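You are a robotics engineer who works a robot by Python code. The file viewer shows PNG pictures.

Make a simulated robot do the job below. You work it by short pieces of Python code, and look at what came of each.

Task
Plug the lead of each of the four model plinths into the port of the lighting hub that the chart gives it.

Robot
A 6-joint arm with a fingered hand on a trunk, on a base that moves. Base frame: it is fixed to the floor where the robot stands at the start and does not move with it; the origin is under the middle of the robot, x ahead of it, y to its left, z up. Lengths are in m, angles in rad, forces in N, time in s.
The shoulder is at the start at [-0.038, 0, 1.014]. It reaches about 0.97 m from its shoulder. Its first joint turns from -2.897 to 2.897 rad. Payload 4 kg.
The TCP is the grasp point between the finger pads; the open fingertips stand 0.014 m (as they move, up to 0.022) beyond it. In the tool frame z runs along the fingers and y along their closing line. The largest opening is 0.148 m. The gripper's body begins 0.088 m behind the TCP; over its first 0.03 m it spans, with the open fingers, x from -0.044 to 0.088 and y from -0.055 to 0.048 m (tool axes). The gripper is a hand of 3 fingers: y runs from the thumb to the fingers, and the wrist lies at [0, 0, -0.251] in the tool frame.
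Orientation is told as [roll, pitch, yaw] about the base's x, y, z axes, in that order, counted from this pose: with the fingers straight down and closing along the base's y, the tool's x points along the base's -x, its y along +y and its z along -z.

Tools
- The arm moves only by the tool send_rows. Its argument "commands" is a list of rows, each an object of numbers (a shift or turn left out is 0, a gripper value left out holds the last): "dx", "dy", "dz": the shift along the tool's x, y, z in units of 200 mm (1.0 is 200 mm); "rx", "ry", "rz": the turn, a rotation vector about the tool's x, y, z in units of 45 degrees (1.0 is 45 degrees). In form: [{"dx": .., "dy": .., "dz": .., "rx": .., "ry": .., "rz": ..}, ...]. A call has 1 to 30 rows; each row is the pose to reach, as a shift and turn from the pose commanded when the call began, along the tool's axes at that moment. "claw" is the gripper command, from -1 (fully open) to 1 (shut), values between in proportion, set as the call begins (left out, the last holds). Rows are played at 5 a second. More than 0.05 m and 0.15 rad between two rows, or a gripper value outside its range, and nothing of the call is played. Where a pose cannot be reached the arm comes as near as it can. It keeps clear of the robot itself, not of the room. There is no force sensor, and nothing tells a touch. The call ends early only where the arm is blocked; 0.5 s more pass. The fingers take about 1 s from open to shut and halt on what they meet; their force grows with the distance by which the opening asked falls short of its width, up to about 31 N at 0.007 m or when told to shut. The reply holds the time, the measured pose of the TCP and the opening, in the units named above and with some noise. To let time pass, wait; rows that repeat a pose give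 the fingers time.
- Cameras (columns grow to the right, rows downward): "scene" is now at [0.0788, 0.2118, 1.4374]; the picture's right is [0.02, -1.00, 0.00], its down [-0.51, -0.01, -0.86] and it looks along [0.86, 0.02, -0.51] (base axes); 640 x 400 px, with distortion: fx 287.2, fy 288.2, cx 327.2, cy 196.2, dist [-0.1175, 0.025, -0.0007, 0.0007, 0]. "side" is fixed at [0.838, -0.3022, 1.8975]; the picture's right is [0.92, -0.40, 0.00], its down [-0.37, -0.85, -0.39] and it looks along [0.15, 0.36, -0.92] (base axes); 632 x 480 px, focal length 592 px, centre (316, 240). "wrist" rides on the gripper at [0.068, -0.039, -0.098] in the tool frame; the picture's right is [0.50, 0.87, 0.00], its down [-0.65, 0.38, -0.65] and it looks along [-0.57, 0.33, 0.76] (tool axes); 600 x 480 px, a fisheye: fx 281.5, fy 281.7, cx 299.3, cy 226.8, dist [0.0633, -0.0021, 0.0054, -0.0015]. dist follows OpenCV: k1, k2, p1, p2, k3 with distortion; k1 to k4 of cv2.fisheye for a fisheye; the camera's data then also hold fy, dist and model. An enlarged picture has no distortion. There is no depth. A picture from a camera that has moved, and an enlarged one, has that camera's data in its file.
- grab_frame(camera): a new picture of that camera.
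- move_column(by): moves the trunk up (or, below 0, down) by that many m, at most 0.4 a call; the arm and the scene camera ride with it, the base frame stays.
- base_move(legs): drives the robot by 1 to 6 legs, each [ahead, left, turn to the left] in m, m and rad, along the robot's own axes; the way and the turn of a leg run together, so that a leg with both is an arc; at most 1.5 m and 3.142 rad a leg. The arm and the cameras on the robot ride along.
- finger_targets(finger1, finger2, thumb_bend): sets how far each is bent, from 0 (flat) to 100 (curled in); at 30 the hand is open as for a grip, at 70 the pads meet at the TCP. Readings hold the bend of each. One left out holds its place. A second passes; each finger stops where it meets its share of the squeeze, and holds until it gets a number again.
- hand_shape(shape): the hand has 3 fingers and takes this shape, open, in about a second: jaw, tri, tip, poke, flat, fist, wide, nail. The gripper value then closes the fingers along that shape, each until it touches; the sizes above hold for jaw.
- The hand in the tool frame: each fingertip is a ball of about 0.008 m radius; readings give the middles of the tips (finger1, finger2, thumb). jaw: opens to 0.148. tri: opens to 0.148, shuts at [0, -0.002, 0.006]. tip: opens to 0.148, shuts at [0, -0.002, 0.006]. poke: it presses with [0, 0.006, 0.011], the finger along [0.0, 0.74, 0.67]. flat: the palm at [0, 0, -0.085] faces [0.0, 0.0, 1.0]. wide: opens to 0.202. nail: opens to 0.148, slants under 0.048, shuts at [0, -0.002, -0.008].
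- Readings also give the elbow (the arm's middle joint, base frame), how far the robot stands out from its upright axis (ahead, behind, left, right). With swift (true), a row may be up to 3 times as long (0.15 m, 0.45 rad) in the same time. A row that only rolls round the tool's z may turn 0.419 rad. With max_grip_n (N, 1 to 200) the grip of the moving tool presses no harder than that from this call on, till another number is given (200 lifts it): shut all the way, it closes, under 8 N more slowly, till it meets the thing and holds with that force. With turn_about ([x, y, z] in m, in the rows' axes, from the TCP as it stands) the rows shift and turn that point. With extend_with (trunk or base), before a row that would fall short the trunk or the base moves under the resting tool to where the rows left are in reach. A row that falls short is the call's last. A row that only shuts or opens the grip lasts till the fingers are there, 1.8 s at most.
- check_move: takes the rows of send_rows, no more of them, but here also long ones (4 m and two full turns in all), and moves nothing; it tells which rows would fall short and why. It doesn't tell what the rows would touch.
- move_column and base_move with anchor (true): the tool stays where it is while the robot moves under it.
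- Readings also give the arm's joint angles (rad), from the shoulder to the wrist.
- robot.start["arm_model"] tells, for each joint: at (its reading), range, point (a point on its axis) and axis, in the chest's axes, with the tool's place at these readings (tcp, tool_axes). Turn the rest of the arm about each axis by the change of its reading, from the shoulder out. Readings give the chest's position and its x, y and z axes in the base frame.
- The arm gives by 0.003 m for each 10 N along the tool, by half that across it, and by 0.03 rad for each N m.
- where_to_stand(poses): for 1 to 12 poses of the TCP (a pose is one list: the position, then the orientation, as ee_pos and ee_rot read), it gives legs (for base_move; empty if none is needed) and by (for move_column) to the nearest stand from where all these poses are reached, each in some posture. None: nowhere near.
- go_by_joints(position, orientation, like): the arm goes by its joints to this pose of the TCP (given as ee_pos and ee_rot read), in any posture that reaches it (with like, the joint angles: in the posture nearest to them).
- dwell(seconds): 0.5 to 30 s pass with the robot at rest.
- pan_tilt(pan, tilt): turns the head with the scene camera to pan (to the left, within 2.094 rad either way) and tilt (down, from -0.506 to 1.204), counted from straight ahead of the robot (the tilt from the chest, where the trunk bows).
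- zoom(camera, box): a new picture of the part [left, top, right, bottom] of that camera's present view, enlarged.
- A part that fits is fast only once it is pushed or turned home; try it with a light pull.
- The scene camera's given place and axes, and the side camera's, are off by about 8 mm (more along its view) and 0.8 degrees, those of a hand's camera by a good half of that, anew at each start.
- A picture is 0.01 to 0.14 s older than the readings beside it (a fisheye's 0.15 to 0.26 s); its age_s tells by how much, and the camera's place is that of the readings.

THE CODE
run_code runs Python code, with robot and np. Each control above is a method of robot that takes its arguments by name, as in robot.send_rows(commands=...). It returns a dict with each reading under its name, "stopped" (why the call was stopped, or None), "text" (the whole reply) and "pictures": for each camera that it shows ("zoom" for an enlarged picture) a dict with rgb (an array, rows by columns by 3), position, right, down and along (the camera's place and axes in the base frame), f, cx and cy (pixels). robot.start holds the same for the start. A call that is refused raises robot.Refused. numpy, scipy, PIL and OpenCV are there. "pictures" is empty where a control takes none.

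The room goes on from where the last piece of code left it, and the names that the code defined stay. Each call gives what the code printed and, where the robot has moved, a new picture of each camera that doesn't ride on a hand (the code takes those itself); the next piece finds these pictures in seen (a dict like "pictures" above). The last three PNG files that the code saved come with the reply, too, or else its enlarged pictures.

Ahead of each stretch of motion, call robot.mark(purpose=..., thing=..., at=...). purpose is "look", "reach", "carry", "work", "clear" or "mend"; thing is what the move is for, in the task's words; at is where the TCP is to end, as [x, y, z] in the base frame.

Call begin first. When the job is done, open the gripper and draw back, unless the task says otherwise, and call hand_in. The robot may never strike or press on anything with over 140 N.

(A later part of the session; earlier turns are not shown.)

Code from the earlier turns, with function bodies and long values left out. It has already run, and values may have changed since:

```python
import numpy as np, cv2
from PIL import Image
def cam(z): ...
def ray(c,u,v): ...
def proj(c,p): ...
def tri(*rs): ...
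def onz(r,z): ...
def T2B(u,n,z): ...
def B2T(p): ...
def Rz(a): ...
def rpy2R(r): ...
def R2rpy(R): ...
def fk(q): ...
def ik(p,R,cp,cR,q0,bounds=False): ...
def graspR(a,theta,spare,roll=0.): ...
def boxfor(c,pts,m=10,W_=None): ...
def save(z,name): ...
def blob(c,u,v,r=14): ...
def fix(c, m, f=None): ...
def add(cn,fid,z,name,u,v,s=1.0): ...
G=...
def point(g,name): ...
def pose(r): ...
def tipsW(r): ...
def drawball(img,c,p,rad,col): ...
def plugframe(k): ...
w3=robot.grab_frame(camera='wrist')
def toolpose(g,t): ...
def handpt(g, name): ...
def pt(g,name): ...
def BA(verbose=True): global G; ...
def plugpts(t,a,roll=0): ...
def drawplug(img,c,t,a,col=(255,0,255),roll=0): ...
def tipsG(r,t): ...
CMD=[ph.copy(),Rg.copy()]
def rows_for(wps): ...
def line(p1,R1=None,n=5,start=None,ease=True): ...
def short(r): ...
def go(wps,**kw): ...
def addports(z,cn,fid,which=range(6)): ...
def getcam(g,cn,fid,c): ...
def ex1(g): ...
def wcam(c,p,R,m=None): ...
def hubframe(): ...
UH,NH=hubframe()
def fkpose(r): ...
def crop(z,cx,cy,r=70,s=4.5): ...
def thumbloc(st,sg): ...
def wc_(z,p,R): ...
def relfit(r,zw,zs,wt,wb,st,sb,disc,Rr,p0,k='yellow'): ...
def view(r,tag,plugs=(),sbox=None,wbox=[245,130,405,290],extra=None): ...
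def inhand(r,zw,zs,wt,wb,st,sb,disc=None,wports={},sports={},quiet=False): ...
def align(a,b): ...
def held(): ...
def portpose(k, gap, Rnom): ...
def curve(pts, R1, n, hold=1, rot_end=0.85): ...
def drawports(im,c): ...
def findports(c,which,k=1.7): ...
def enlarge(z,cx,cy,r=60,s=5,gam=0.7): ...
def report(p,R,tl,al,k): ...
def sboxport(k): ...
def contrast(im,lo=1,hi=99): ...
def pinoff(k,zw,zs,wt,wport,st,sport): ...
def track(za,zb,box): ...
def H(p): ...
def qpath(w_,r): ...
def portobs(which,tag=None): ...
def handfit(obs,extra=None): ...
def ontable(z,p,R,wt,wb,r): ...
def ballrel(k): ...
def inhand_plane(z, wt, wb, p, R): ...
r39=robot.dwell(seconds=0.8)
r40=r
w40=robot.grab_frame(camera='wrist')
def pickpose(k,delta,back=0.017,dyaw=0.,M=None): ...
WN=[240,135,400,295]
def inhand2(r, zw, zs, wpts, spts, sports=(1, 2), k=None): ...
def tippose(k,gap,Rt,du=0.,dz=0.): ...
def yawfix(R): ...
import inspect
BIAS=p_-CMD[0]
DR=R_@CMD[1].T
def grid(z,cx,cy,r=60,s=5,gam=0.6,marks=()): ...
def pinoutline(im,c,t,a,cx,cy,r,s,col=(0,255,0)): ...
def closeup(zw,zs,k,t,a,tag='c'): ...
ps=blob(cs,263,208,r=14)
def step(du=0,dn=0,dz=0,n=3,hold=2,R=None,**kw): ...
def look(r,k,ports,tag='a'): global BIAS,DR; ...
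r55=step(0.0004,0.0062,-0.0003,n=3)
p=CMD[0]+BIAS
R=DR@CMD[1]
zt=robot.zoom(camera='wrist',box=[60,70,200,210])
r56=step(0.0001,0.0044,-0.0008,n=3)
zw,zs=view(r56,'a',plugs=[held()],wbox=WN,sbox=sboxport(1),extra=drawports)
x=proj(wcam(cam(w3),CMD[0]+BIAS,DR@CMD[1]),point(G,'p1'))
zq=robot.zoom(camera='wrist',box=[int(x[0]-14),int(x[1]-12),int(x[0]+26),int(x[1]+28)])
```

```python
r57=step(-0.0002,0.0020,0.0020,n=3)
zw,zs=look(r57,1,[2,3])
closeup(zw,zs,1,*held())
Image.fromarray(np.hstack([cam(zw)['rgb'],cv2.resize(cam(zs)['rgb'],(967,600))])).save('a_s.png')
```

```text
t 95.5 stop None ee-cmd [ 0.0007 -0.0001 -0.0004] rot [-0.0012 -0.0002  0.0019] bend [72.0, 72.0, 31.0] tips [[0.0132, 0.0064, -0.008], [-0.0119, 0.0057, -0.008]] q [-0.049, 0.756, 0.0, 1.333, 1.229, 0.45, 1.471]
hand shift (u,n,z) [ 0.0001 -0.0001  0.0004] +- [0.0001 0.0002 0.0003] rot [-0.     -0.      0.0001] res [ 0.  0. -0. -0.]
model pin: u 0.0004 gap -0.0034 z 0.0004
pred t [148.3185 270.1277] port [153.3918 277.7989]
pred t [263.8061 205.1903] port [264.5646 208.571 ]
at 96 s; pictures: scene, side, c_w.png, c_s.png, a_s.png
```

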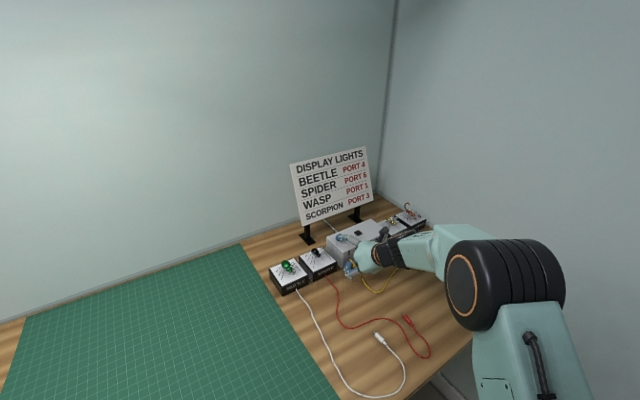

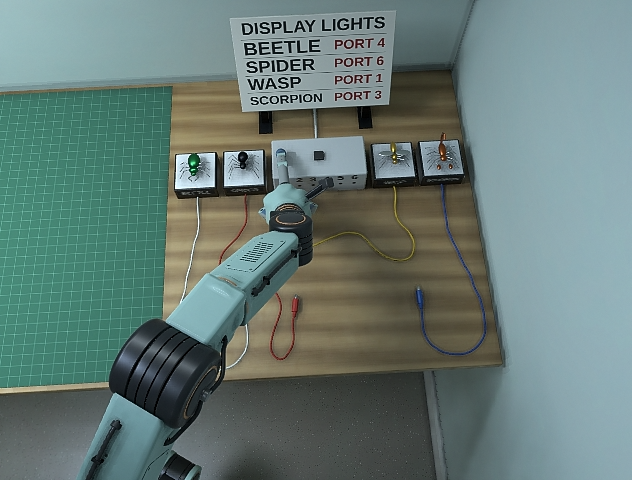

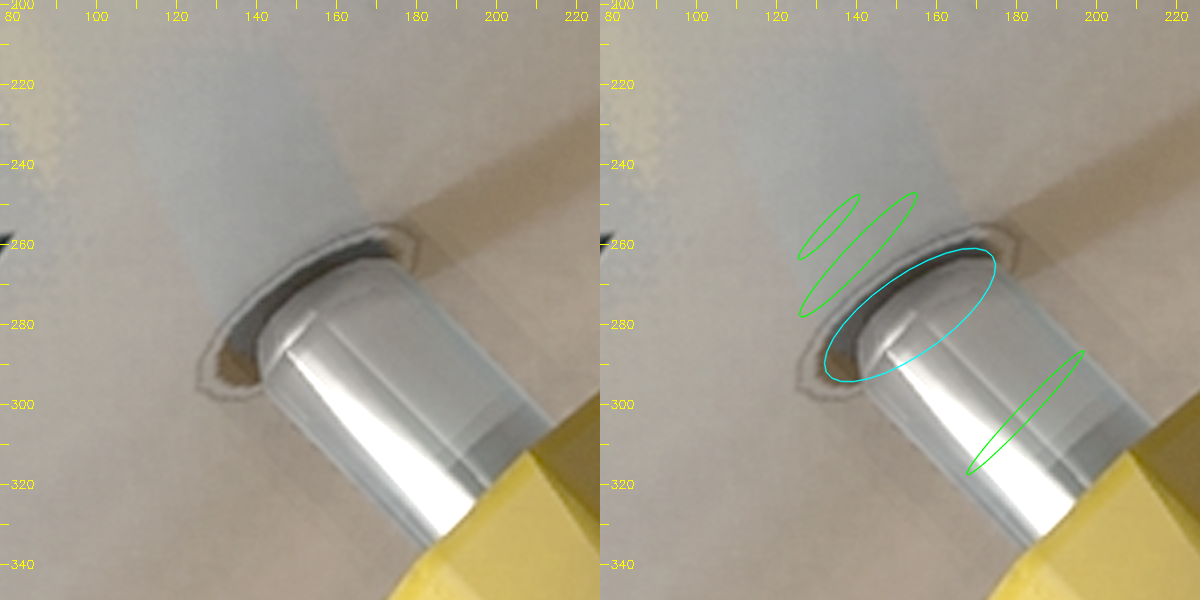

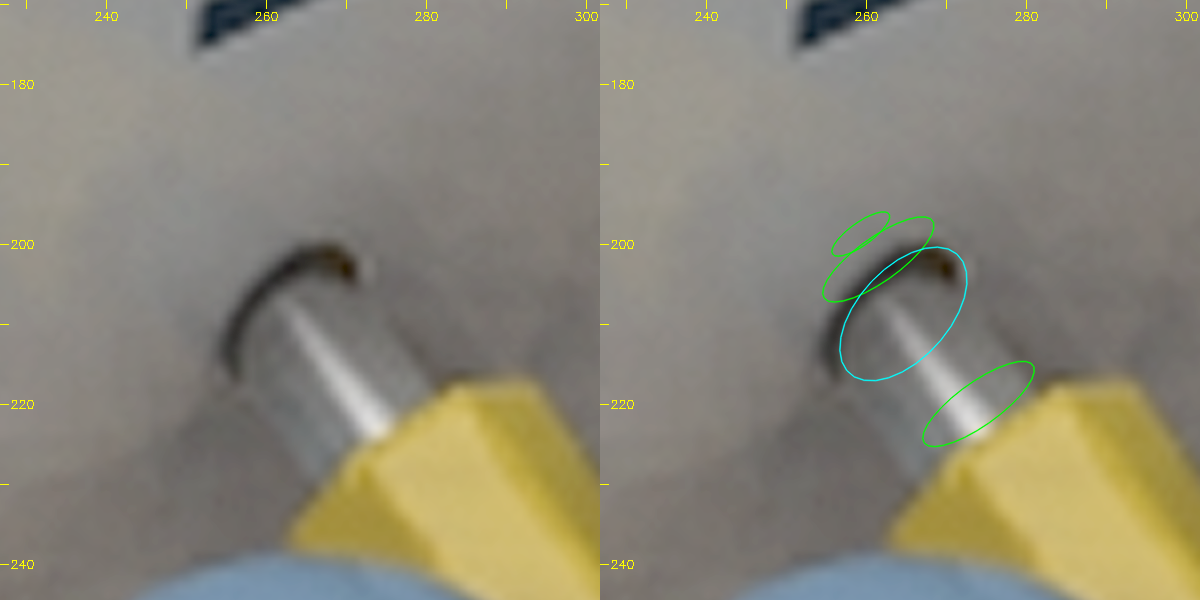

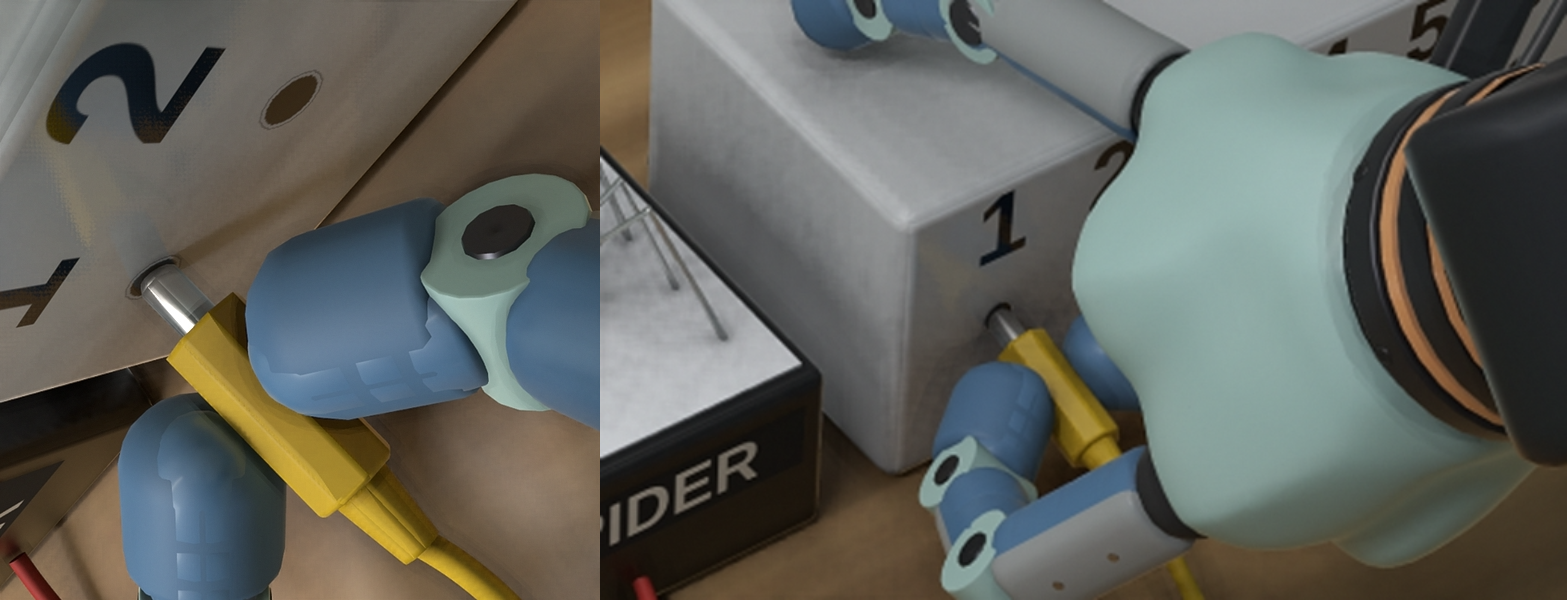

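```python
pinoff(1,zw,zs,(158.5,280.5),np.array([153.4,277.8]),(263.8,210.3),np.array(ps))
k_=640/967
TL2,AL2=inhand2(r57,zw,zs,{-0.0013:(158.5,280.5),0.0315:(355,479),0.042:(426,549)},{-0.0013:(263.8,210.3),0.0315:((1095-600)*k_,441*k_)},sports=(),k=1)
def plugview(zw,zs,t,a,tag='a'):
    cw=wc_(zw,CMD[0]+BIAS,DR@CMD[1]);cs=getcam(G,'scene','sc1',cam(zs))
    i1=cw['rgb'].copy();drawplug(i1,cw,t,a);i2=cs['rgb'].copy();drawplug(i2,cs,t,a)
    Image.fromarray(np.hstack([i1,cv2.resize(i2,(int(600*i2.shape[1]/i2.shape[0]),600))])).save(tag+'_v.png')
R=DR@CMD[1];plugview(zw,zs,CMD[0]+BIAS+R@TL2,R@AL2)
```

```text
pin end to port: u 0.0001 z -0.0004 gap scene -0.0022 gap wrist -0.0020 +- [0.0002 0.0003 0.0002 0.0002]
yaw(left+) 0.9 pitch 13.3 res [-0.1  0.2  0.4  0.5 -2.1 -1.3  0.   0.2  2.2  1.1 -1.6 -0.9] scene shift [0. 0.]
    ball: right 0.0127 fwd -0.0121 up 0.0025
    ball: right -0.0124 fwd -0.0127 up 0.0031
  pin to port: u -0.0001 gap -0.0008 z -0.0009
at 96 s; pictures: a_v.png
```

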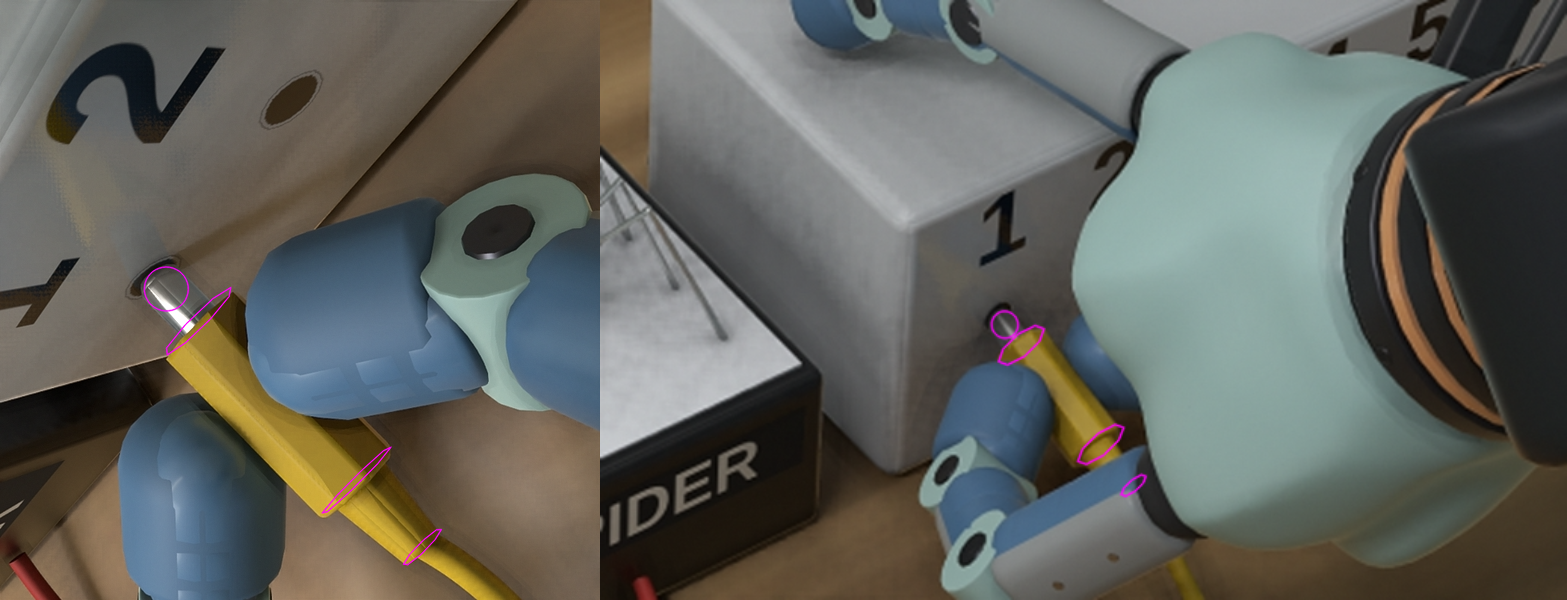

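```python
TL,AL=TL2,AL2
r58=step(0.0,0.0,0.0048,n=4)
zw,zs=look(r58,1,[2,3])
closeup(zw,zs,1,*held())
plugview(zw,zs,point(G,'p1')-0.0015*NH,NH)
```

```text
t 97.0 stop None ee-cmd [ 0.0003  0.0007 -0.0012] rot [-0.0012 -0.0002 -0.0001] bend [72.0, 72.0, 33.0] tips [[0.0127, 0.0074, -0.0083], [-0.0119, 0.0057, -0.008]] q [-0.049, 0.75, 0.0, 1.332, 1.215, 0.454, 1.487]
hand shift (u,n,z) [-0.0003  0.001  -0.0009] +- [0.0001 0.0002 0.0003] rot [-0.     -0.      0.0001] res [ 0.1 -0.  -0.   0. ]
model pin: u -0.0004 gap -0.0018 z 0.0029
pred t [165.8328 288.501 ] port [180.6532 278.5116]
pred t [265.4987 203.1882] port [264.5646 208.571 ]
at 97 s; pictures: scene, side, c_w.png, c_s.png, a_v.png
```

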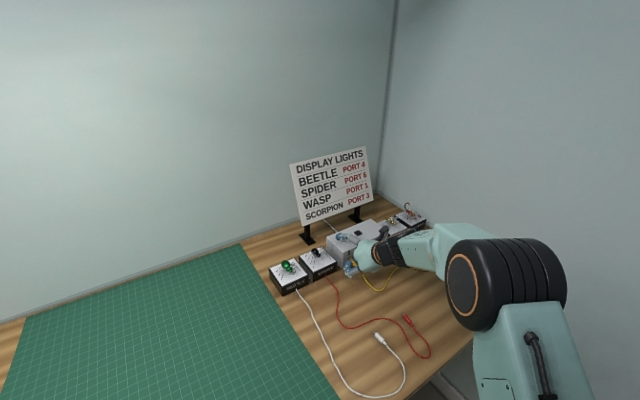

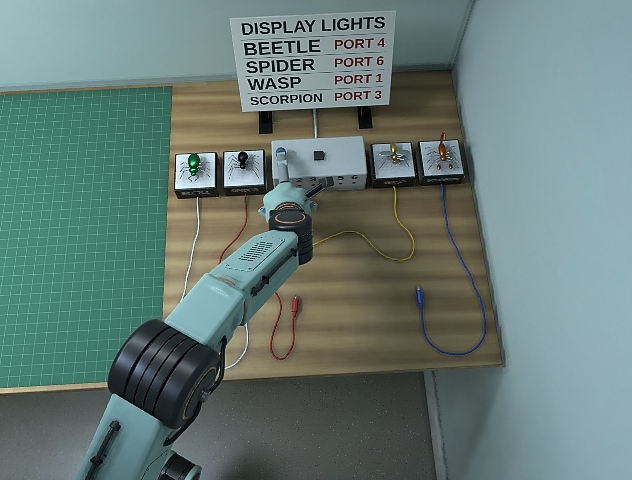

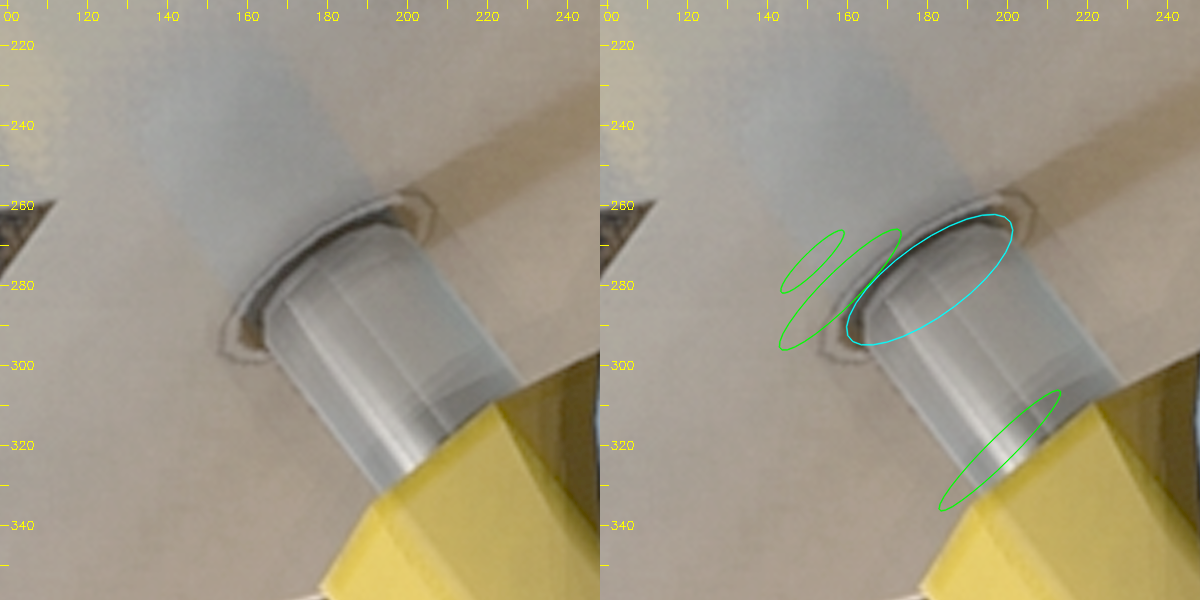

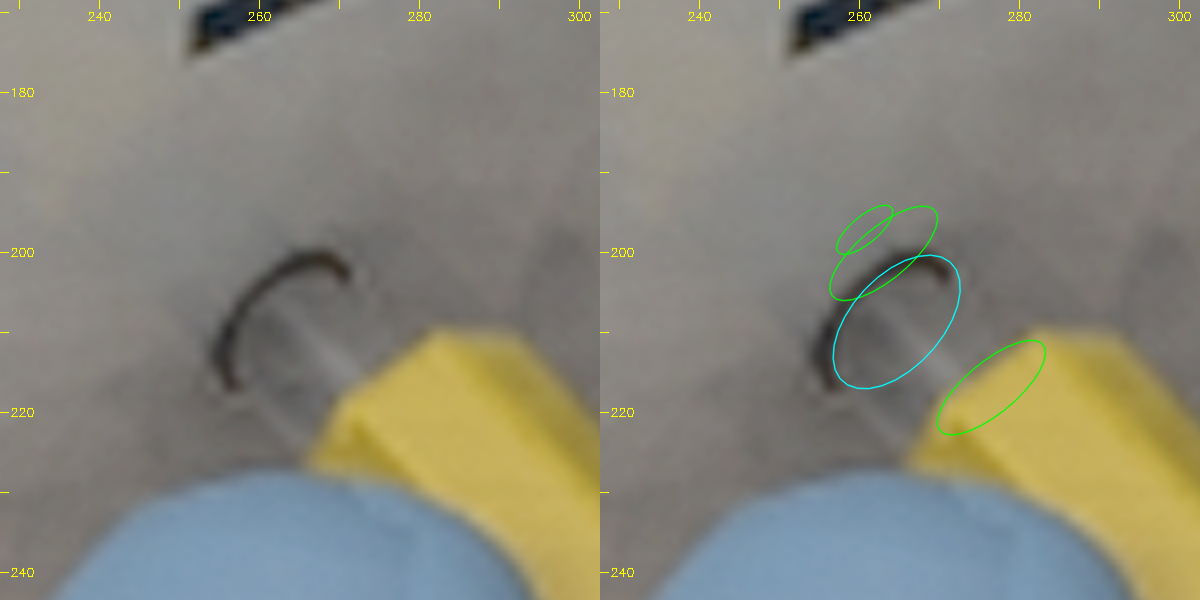

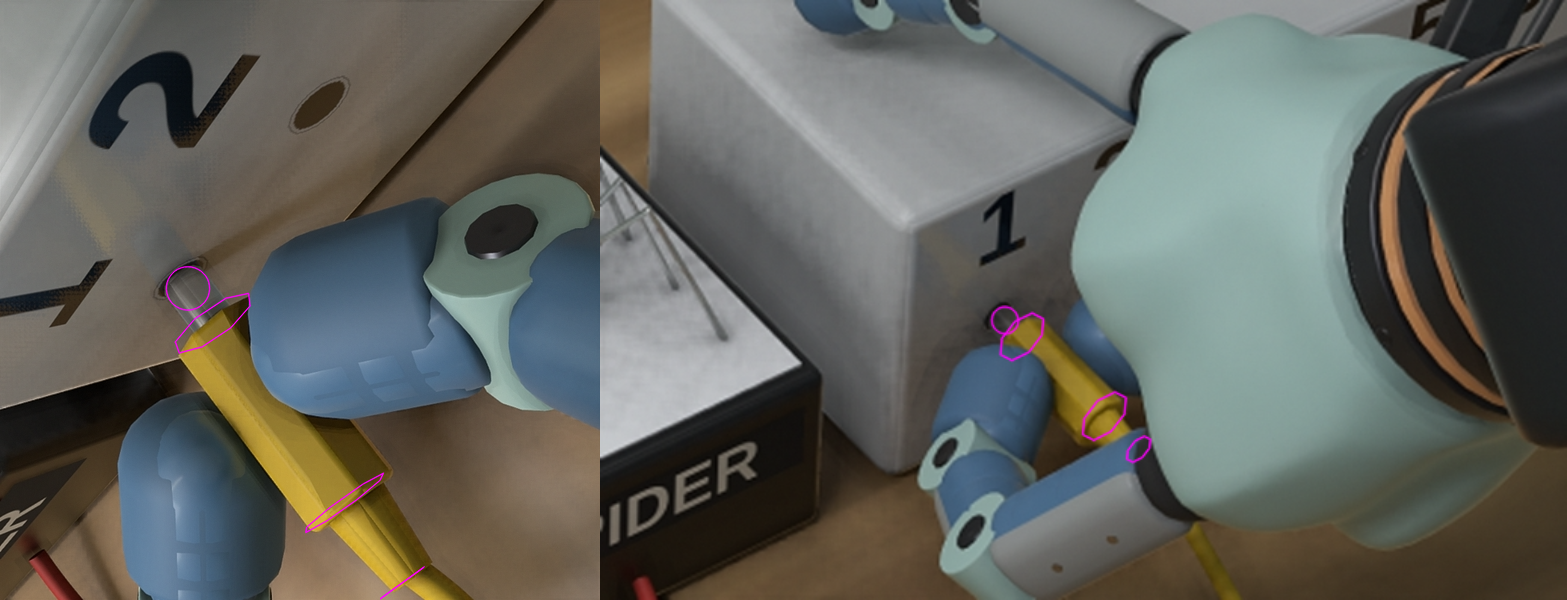

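```python
r59=step(0.0002,0.003,0.0005,n=3)
zw,zs=look(r59,1,[2,3])
closeup(zw,zs,1,point(G,'p1')+0.001*NH,NH)
plugview(zw,zs,point(G,'p1')+0.001*NH,NH)
```

```text
t 98.1 stop None ee-cmd [-0.0002  0.0001 -0.0016] rot [-0.0012 -0.0002  0.0019] bend [72.0, 73.0, 33.0] tips [[0.0127, 0.0074, -0.0083], [-0.0119, 0.0057, -0.008]] q [-0.051, 0.754, 0.0, 1.321, 1.201, 0.454, 1.504]
hand shift (u,n,z) [-0.0002 -0.0005  0.0001] +- [0.0001 0.0002 0.0003] rot [-0.     -0.0001  0.0003] res [ 0.1  0.1 -0.1 -0.1]
model pin: u -0.0005 gap -0.0043 z 0.0036
pred t [191.2029 287.0757] port [195.7849 293.3669]
pred t [262.5376 206.616 ] port [264.5646 208.571 ]
at 98 s; pictures: scene, side, c_w.png, c_s.png, a_v.png
```

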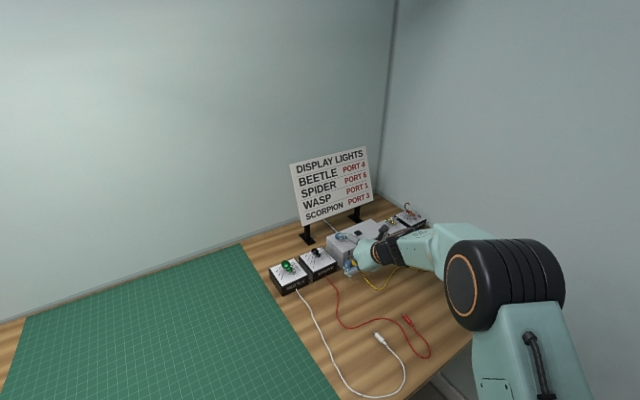

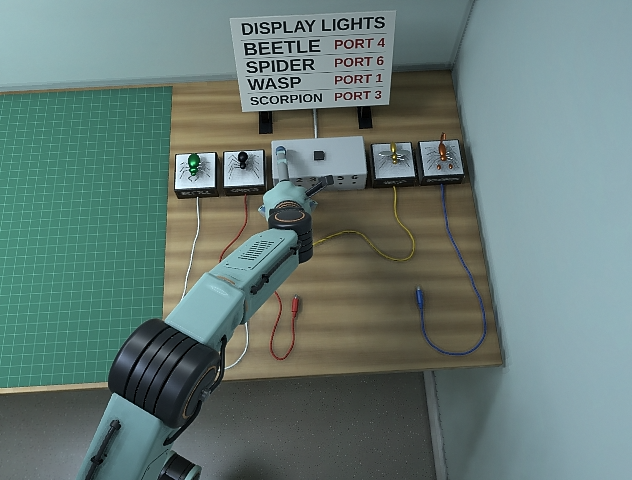

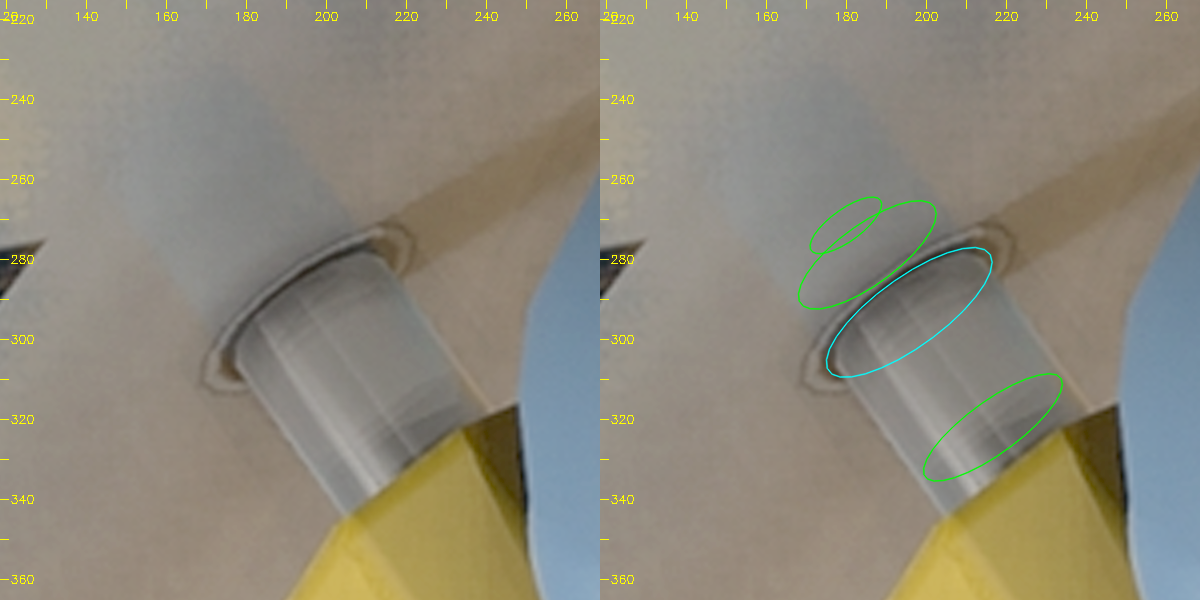

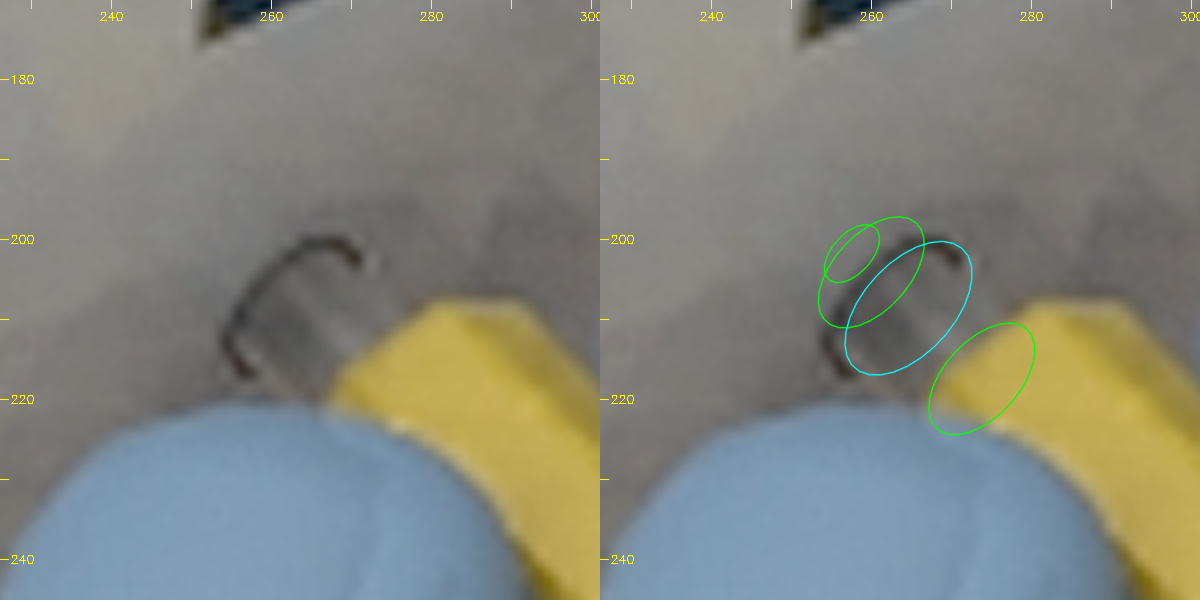

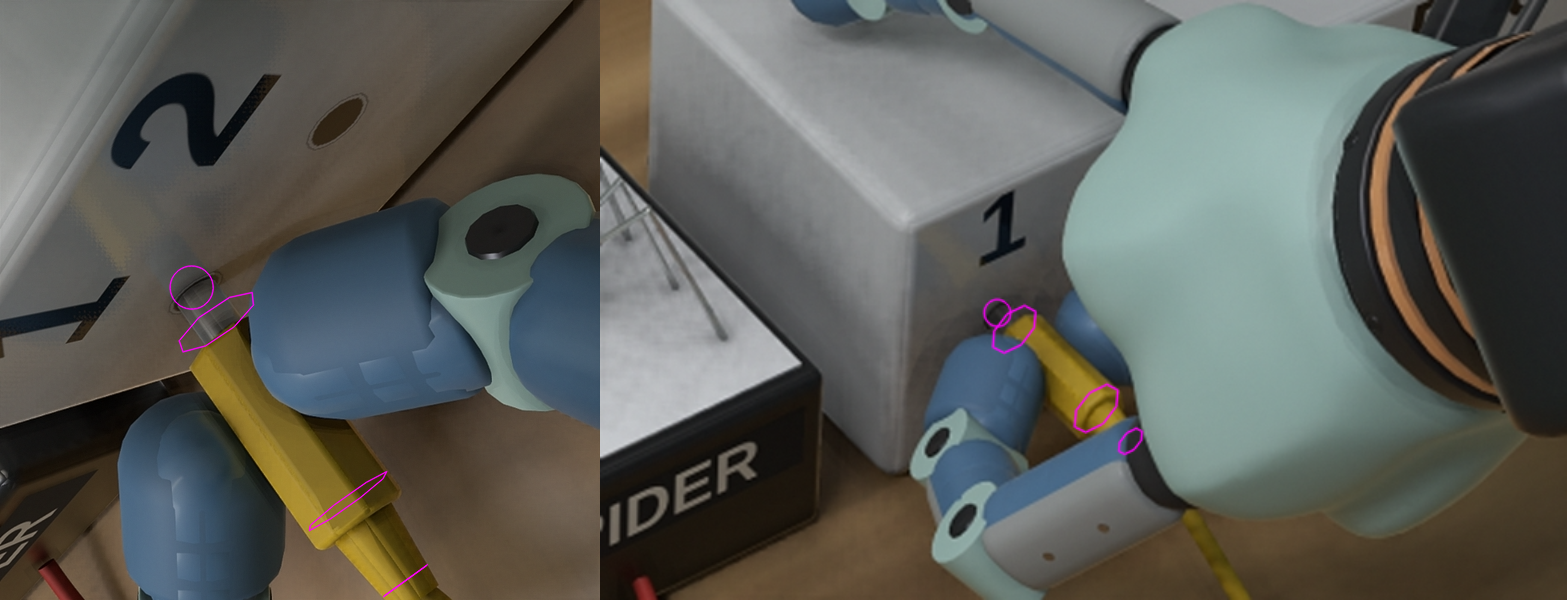

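```python
import linecache
fn=go.__code__.co_filename;print(fn)
ks=[k for k in linecache.cache if k[:4]==fn[:4]]
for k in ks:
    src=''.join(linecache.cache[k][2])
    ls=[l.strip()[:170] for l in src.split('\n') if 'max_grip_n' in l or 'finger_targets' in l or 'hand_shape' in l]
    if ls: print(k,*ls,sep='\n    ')
```

```text
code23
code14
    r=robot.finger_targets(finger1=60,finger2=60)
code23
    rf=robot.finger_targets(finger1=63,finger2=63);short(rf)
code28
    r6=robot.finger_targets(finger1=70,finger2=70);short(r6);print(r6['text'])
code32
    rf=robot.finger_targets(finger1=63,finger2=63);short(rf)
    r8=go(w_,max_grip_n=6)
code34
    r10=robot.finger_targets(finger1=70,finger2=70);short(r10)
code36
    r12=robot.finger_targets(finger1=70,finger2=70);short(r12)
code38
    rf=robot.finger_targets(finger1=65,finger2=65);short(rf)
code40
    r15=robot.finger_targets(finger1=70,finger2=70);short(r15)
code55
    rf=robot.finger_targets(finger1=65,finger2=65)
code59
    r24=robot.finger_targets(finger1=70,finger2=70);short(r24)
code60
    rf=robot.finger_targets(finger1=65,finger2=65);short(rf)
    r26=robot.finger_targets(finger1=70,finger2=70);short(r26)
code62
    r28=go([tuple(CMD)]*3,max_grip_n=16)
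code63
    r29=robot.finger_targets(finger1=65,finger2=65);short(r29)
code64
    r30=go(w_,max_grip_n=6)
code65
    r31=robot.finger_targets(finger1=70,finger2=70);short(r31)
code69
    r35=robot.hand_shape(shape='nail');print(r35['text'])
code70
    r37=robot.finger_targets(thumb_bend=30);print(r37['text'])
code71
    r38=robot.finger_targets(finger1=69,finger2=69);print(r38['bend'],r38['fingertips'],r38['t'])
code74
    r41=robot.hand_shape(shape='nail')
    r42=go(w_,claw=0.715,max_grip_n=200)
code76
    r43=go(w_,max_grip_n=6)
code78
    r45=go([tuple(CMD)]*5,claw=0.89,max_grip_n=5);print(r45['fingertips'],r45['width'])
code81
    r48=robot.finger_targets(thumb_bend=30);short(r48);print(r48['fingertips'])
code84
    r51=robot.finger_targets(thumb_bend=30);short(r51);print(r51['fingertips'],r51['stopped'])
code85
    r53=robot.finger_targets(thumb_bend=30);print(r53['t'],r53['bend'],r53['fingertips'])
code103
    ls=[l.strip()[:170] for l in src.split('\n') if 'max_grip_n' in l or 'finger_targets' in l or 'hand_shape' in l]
at 98 s; pictures: none, as the robot has not moved
```

```python
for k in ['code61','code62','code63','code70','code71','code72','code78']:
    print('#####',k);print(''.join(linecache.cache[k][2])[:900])
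for nm in ['r27','r28','r37','r38','r45','r48','r59']:
    r=globals().get(nm)
    if r: print(nm,r['t'],r['shape'],r['bend'],r['fingertips'],r['width'])
k_=640/967
TL2,AL2=inhand2(r59,zw,zs,{0.0:(200,299),0.0315:(358,521)},{0.0:(265,210.5),0.0315:((1099-600)*k_,415*k_)},sports=(),k=1)
R=DR@CMD[1];plugview(zw,zs,CMD[0]+BIAS+R@TL2,R@AL2)
```

```text
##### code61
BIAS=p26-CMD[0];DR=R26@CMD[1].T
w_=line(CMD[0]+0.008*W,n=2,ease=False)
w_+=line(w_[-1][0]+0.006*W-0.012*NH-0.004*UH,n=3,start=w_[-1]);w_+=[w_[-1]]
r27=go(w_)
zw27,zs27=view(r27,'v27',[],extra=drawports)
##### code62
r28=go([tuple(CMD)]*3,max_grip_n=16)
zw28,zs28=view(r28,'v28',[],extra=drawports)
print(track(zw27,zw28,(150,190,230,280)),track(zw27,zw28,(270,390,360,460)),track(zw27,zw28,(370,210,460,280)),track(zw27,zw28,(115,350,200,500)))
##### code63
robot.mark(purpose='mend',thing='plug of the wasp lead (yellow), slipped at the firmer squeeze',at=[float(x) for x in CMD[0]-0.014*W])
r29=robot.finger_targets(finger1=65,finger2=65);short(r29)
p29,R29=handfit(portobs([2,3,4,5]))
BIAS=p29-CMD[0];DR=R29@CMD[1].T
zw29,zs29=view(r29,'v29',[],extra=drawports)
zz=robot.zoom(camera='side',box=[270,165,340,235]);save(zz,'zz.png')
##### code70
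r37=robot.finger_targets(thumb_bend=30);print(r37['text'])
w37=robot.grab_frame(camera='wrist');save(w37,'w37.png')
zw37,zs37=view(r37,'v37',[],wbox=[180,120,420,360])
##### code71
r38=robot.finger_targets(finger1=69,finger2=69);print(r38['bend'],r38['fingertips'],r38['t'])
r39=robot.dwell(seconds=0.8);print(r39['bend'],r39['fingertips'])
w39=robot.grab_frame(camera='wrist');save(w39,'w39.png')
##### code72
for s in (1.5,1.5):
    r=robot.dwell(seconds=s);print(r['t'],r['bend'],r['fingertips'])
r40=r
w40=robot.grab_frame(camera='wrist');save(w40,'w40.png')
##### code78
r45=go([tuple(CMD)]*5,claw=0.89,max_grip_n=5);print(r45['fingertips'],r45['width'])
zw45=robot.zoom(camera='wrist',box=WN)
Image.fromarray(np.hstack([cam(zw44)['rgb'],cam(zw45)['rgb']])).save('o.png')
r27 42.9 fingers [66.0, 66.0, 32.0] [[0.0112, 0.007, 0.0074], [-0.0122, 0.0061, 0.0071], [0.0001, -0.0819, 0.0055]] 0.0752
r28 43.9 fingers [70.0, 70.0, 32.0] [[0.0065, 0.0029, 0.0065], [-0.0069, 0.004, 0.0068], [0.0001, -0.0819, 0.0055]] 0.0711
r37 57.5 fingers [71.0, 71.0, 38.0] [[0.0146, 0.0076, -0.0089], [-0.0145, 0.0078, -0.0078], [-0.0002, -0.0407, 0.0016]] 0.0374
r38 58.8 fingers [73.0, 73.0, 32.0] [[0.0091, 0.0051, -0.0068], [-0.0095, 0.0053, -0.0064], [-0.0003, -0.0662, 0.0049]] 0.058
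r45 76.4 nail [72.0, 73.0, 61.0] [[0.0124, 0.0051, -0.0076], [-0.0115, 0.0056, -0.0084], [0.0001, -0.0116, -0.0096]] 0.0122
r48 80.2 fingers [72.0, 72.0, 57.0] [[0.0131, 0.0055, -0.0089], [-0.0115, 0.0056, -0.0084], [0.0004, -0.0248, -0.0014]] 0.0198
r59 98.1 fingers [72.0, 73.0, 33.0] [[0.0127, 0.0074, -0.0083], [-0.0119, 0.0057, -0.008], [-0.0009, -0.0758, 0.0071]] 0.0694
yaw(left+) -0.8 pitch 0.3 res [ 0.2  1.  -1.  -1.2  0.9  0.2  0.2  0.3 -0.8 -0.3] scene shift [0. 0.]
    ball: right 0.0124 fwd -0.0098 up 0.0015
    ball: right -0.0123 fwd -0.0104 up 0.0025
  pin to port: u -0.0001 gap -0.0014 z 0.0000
at 98 s; pictures: a_v.png
```

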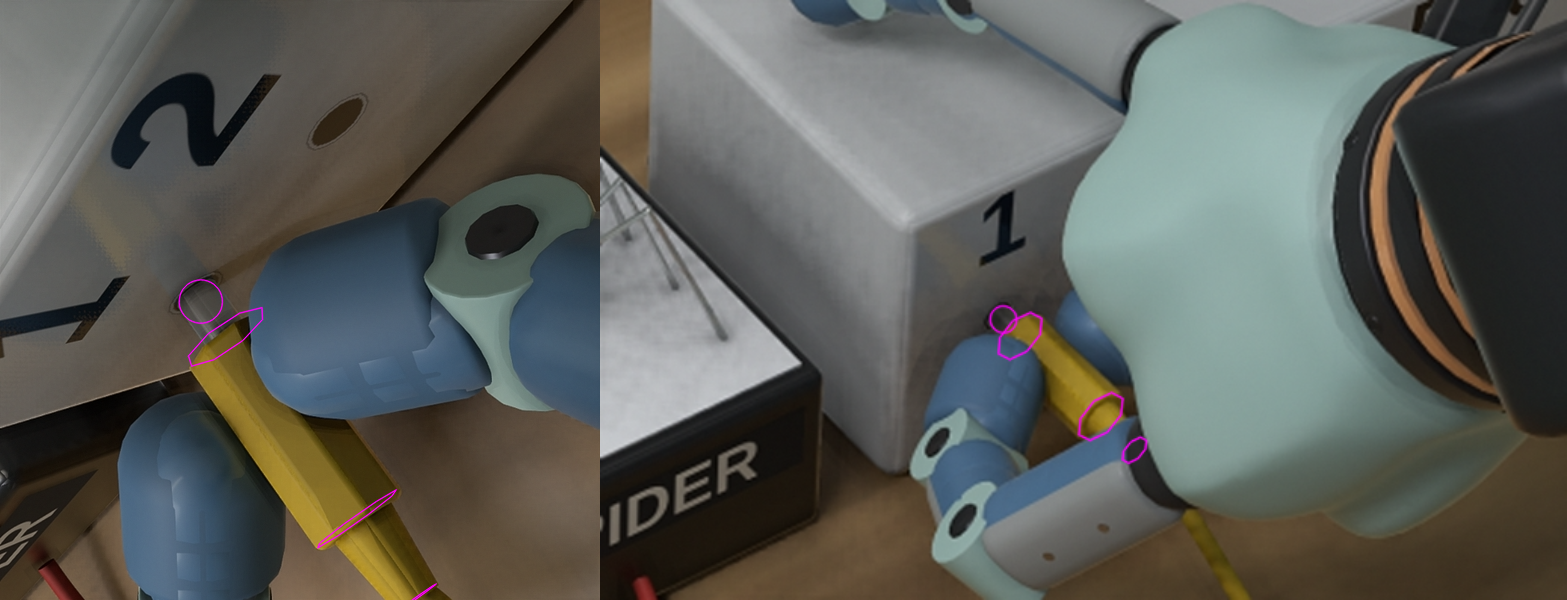

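```python
zw59=zw
r60=go([tuple(CMD)]*3,max_grip_n=16)
zw,zs=look(r60,1,[2,3])
print('f1',track(zw59,zw,(420,190,560,300)),'f2',track(zw59,zw,(125,420,240,560)),'plug',track(zw59,zw,(310,490,420,570)))
plugview(zw,zs,point(G,'p1')-0.0011*NH,NH)
```

```text
t 98.9 stop None ee-cmd [-0.0002  0.0001 -0.0015] rot [-0.0012 -0.0002  0.0019] bend [72.0, 73.0, 32.0] tips [[0.0127, 0.0074, -0.0083], [-0.0119, 0.0057, -0.008]] q [-0.051, 0.754, 0.0, 1.321, 1.201, 0.454, 1.504]
hand shift (u,n,z) [ 0. -0.  0.] +- [0.0001 0.0002 0.0003] rot [-0.     -0.      0.0001] res [ 0.  0. -0. -0.]
model pin: u -0.0005 gap -0.0043 z 0.0036
f1 [-0.057  -0.1101] f2 [ 0.2097 -0.4901] plug [0.0015 0.0177]
at 99 s; pictures: scene, side, a_w.png, a_s.png, a_v.png
```

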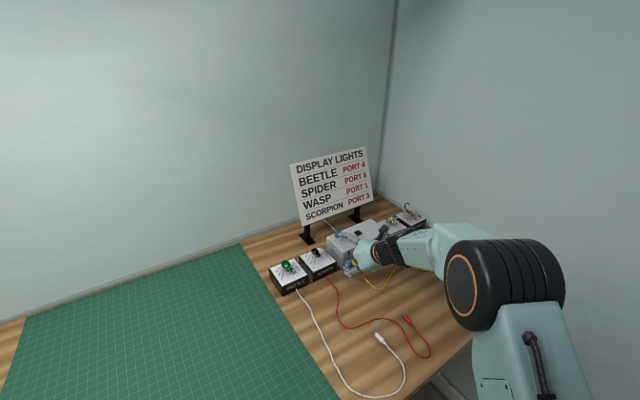

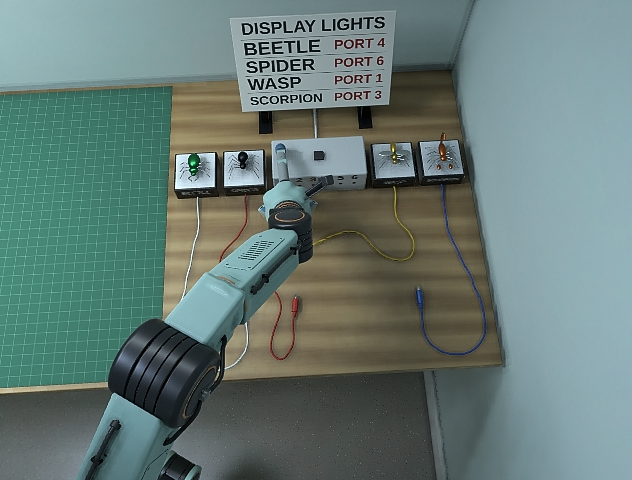

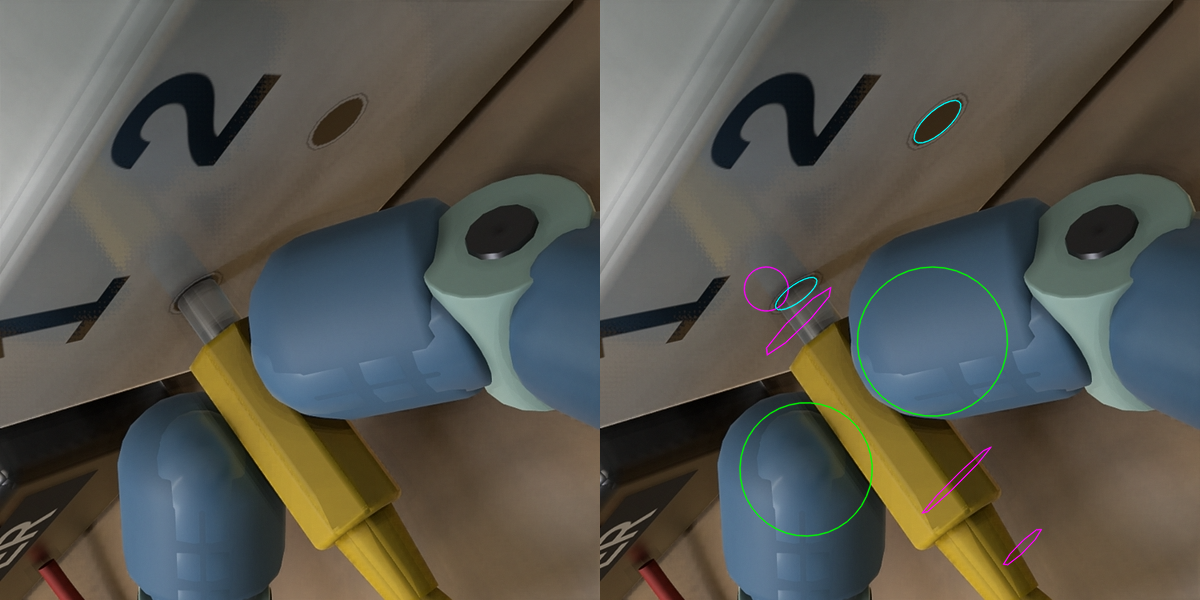

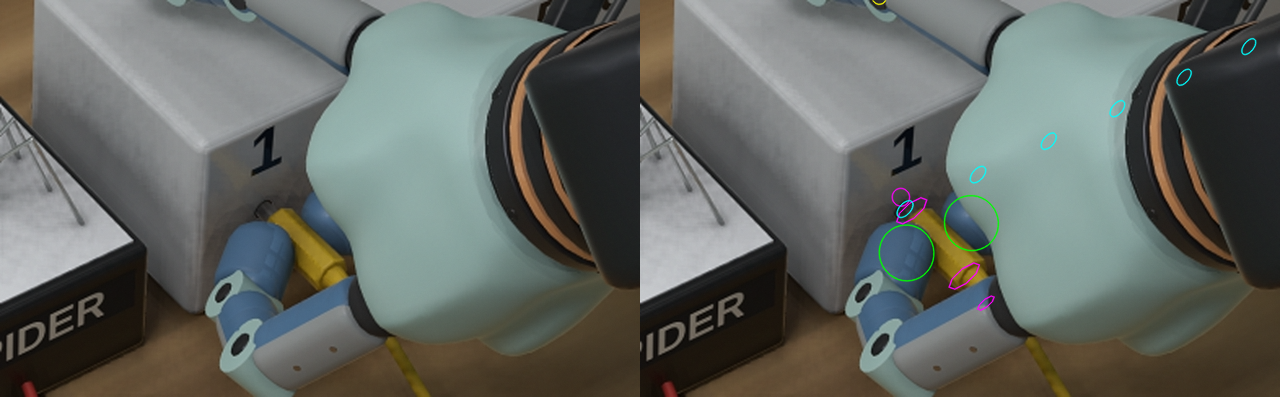

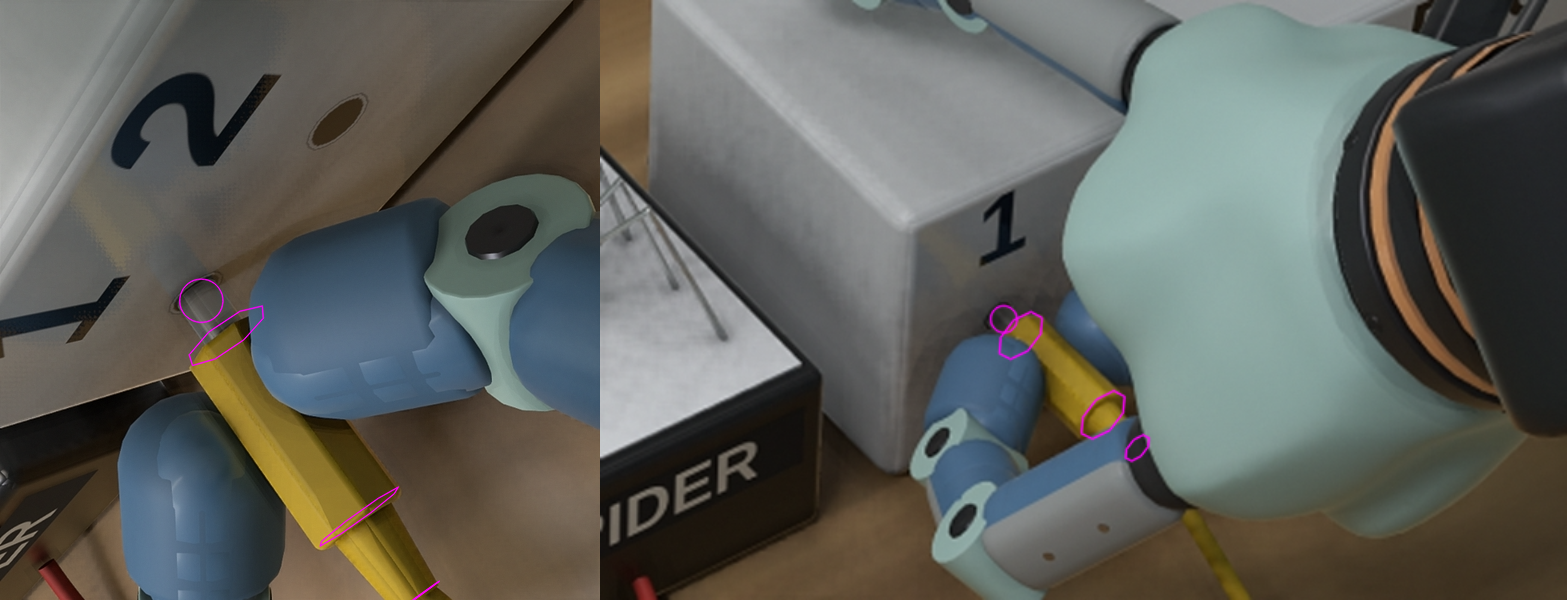

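```python
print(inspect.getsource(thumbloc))
print([k for k in G.keys()])
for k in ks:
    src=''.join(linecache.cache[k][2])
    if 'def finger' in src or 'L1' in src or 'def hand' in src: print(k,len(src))
print(r40['bend'],r40['fingertips'],r39['bend'],r39['fingertips'])
wn=robot.grab_frame(camera='wrist')
Image.fromarray(np.hstack([cam(w40)['rgb'],cam(wn)['rgb']])).resize((1800,720)).save('o.png')
```

```text
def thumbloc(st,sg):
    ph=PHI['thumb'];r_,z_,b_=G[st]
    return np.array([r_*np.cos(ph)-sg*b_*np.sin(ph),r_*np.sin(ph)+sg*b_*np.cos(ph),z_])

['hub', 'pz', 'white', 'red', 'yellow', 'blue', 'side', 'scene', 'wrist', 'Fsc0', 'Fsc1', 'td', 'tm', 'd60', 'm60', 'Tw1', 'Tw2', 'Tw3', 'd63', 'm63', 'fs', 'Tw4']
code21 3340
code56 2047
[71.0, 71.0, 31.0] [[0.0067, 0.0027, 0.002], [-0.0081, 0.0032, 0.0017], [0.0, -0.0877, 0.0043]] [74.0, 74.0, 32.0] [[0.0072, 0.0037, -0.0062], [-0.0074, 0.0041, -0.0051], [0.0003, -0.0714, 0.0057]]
at 99 s; pictures: o.png
```

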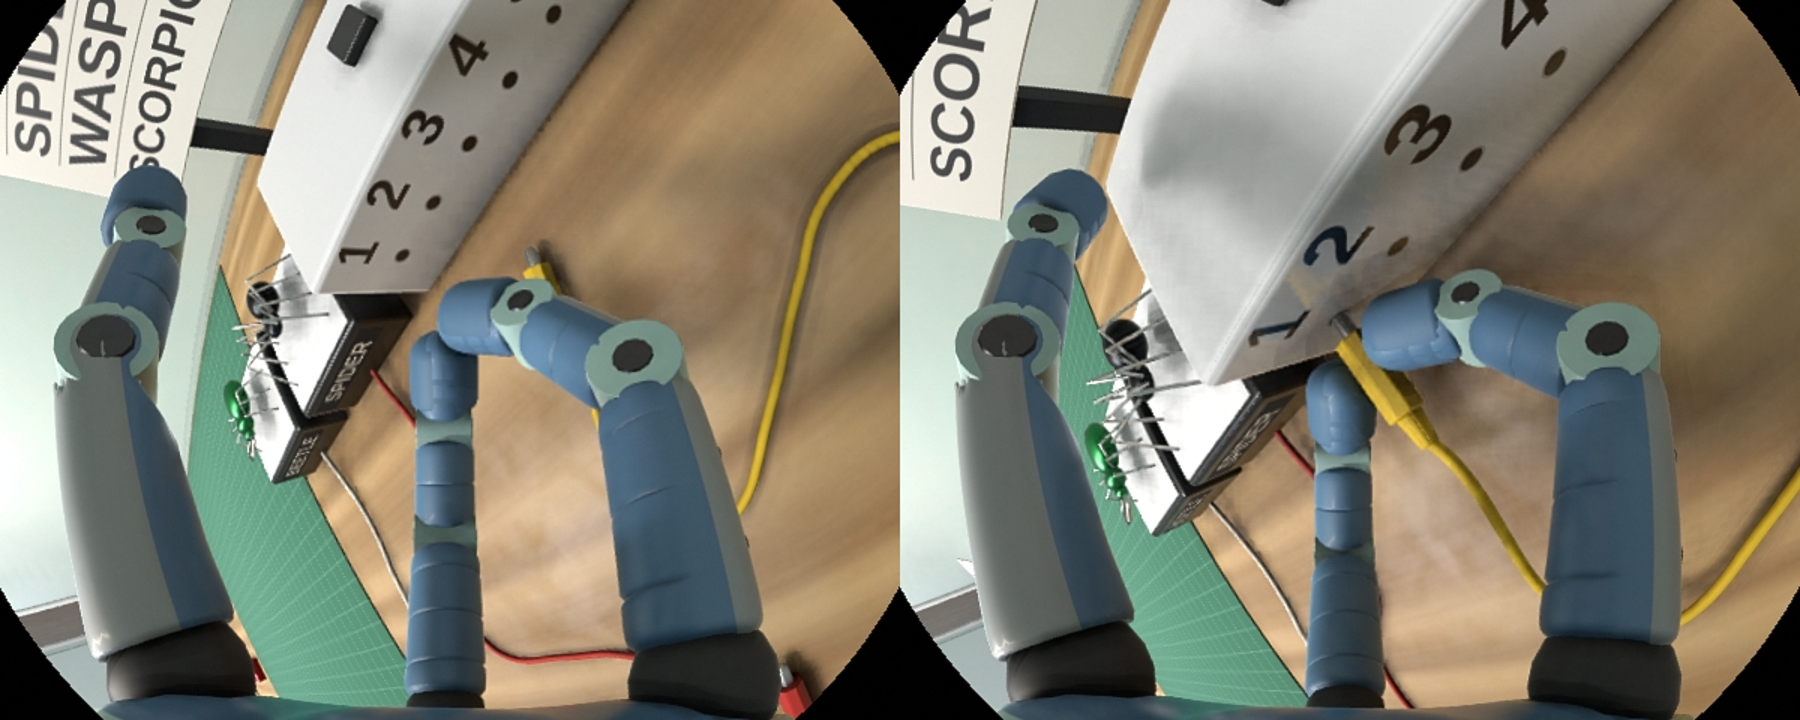

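```python
zw60=zw
r61=robot.finger_targets(finger1=75,finger2=75);short(r61)
zw,zs=look(r61,1,[2,3])
print('f1',track(zw60,zw,(420,190,560,300)),'f2',track(zw60,zw,(125,420,240,560)),'plug',track(zw60,zw,(310,490,420,570)))
plugview(zw,zs,point(G,'p1')-0.0011*NH,NH)
Image.fromarray(np.hstack([cam(zw60)['rgb'],cam(zw)['rgb']])).save('a_w.png')
```

```text
t 100.1 stop None ee-cmd [-0.0007 -0.0008 -0.0005] rot [-0.0012 -0.0002 -0.0001] bend [70.0, 71.0, 33.0] tips [[0.0114, 0.0084, -0.003], [-0.0107, 0.0083, -0.001]] q [-0.051, 0.752, 0.0, 1.323, 1.201, 0.454, 1.504]
hand shift (u,n,z) [ 0.0001 -0.0005  0.0007] +- [0.0001 0.0002 0.0004] rot [ 0.0003  0.0007 -0.0017] res [-0.5 -0.4  0.4  0.3]
model pin: u -0.0004 gap -0.0038 z 0.0043
f1 [-16.4666  -1.3876] f2 [ 30.7755 -43.5244] plug [ 68.9125 -65.7115]
at 100 s; pictures: scene, side, a_s.png, a_v.png, a_w.png
```

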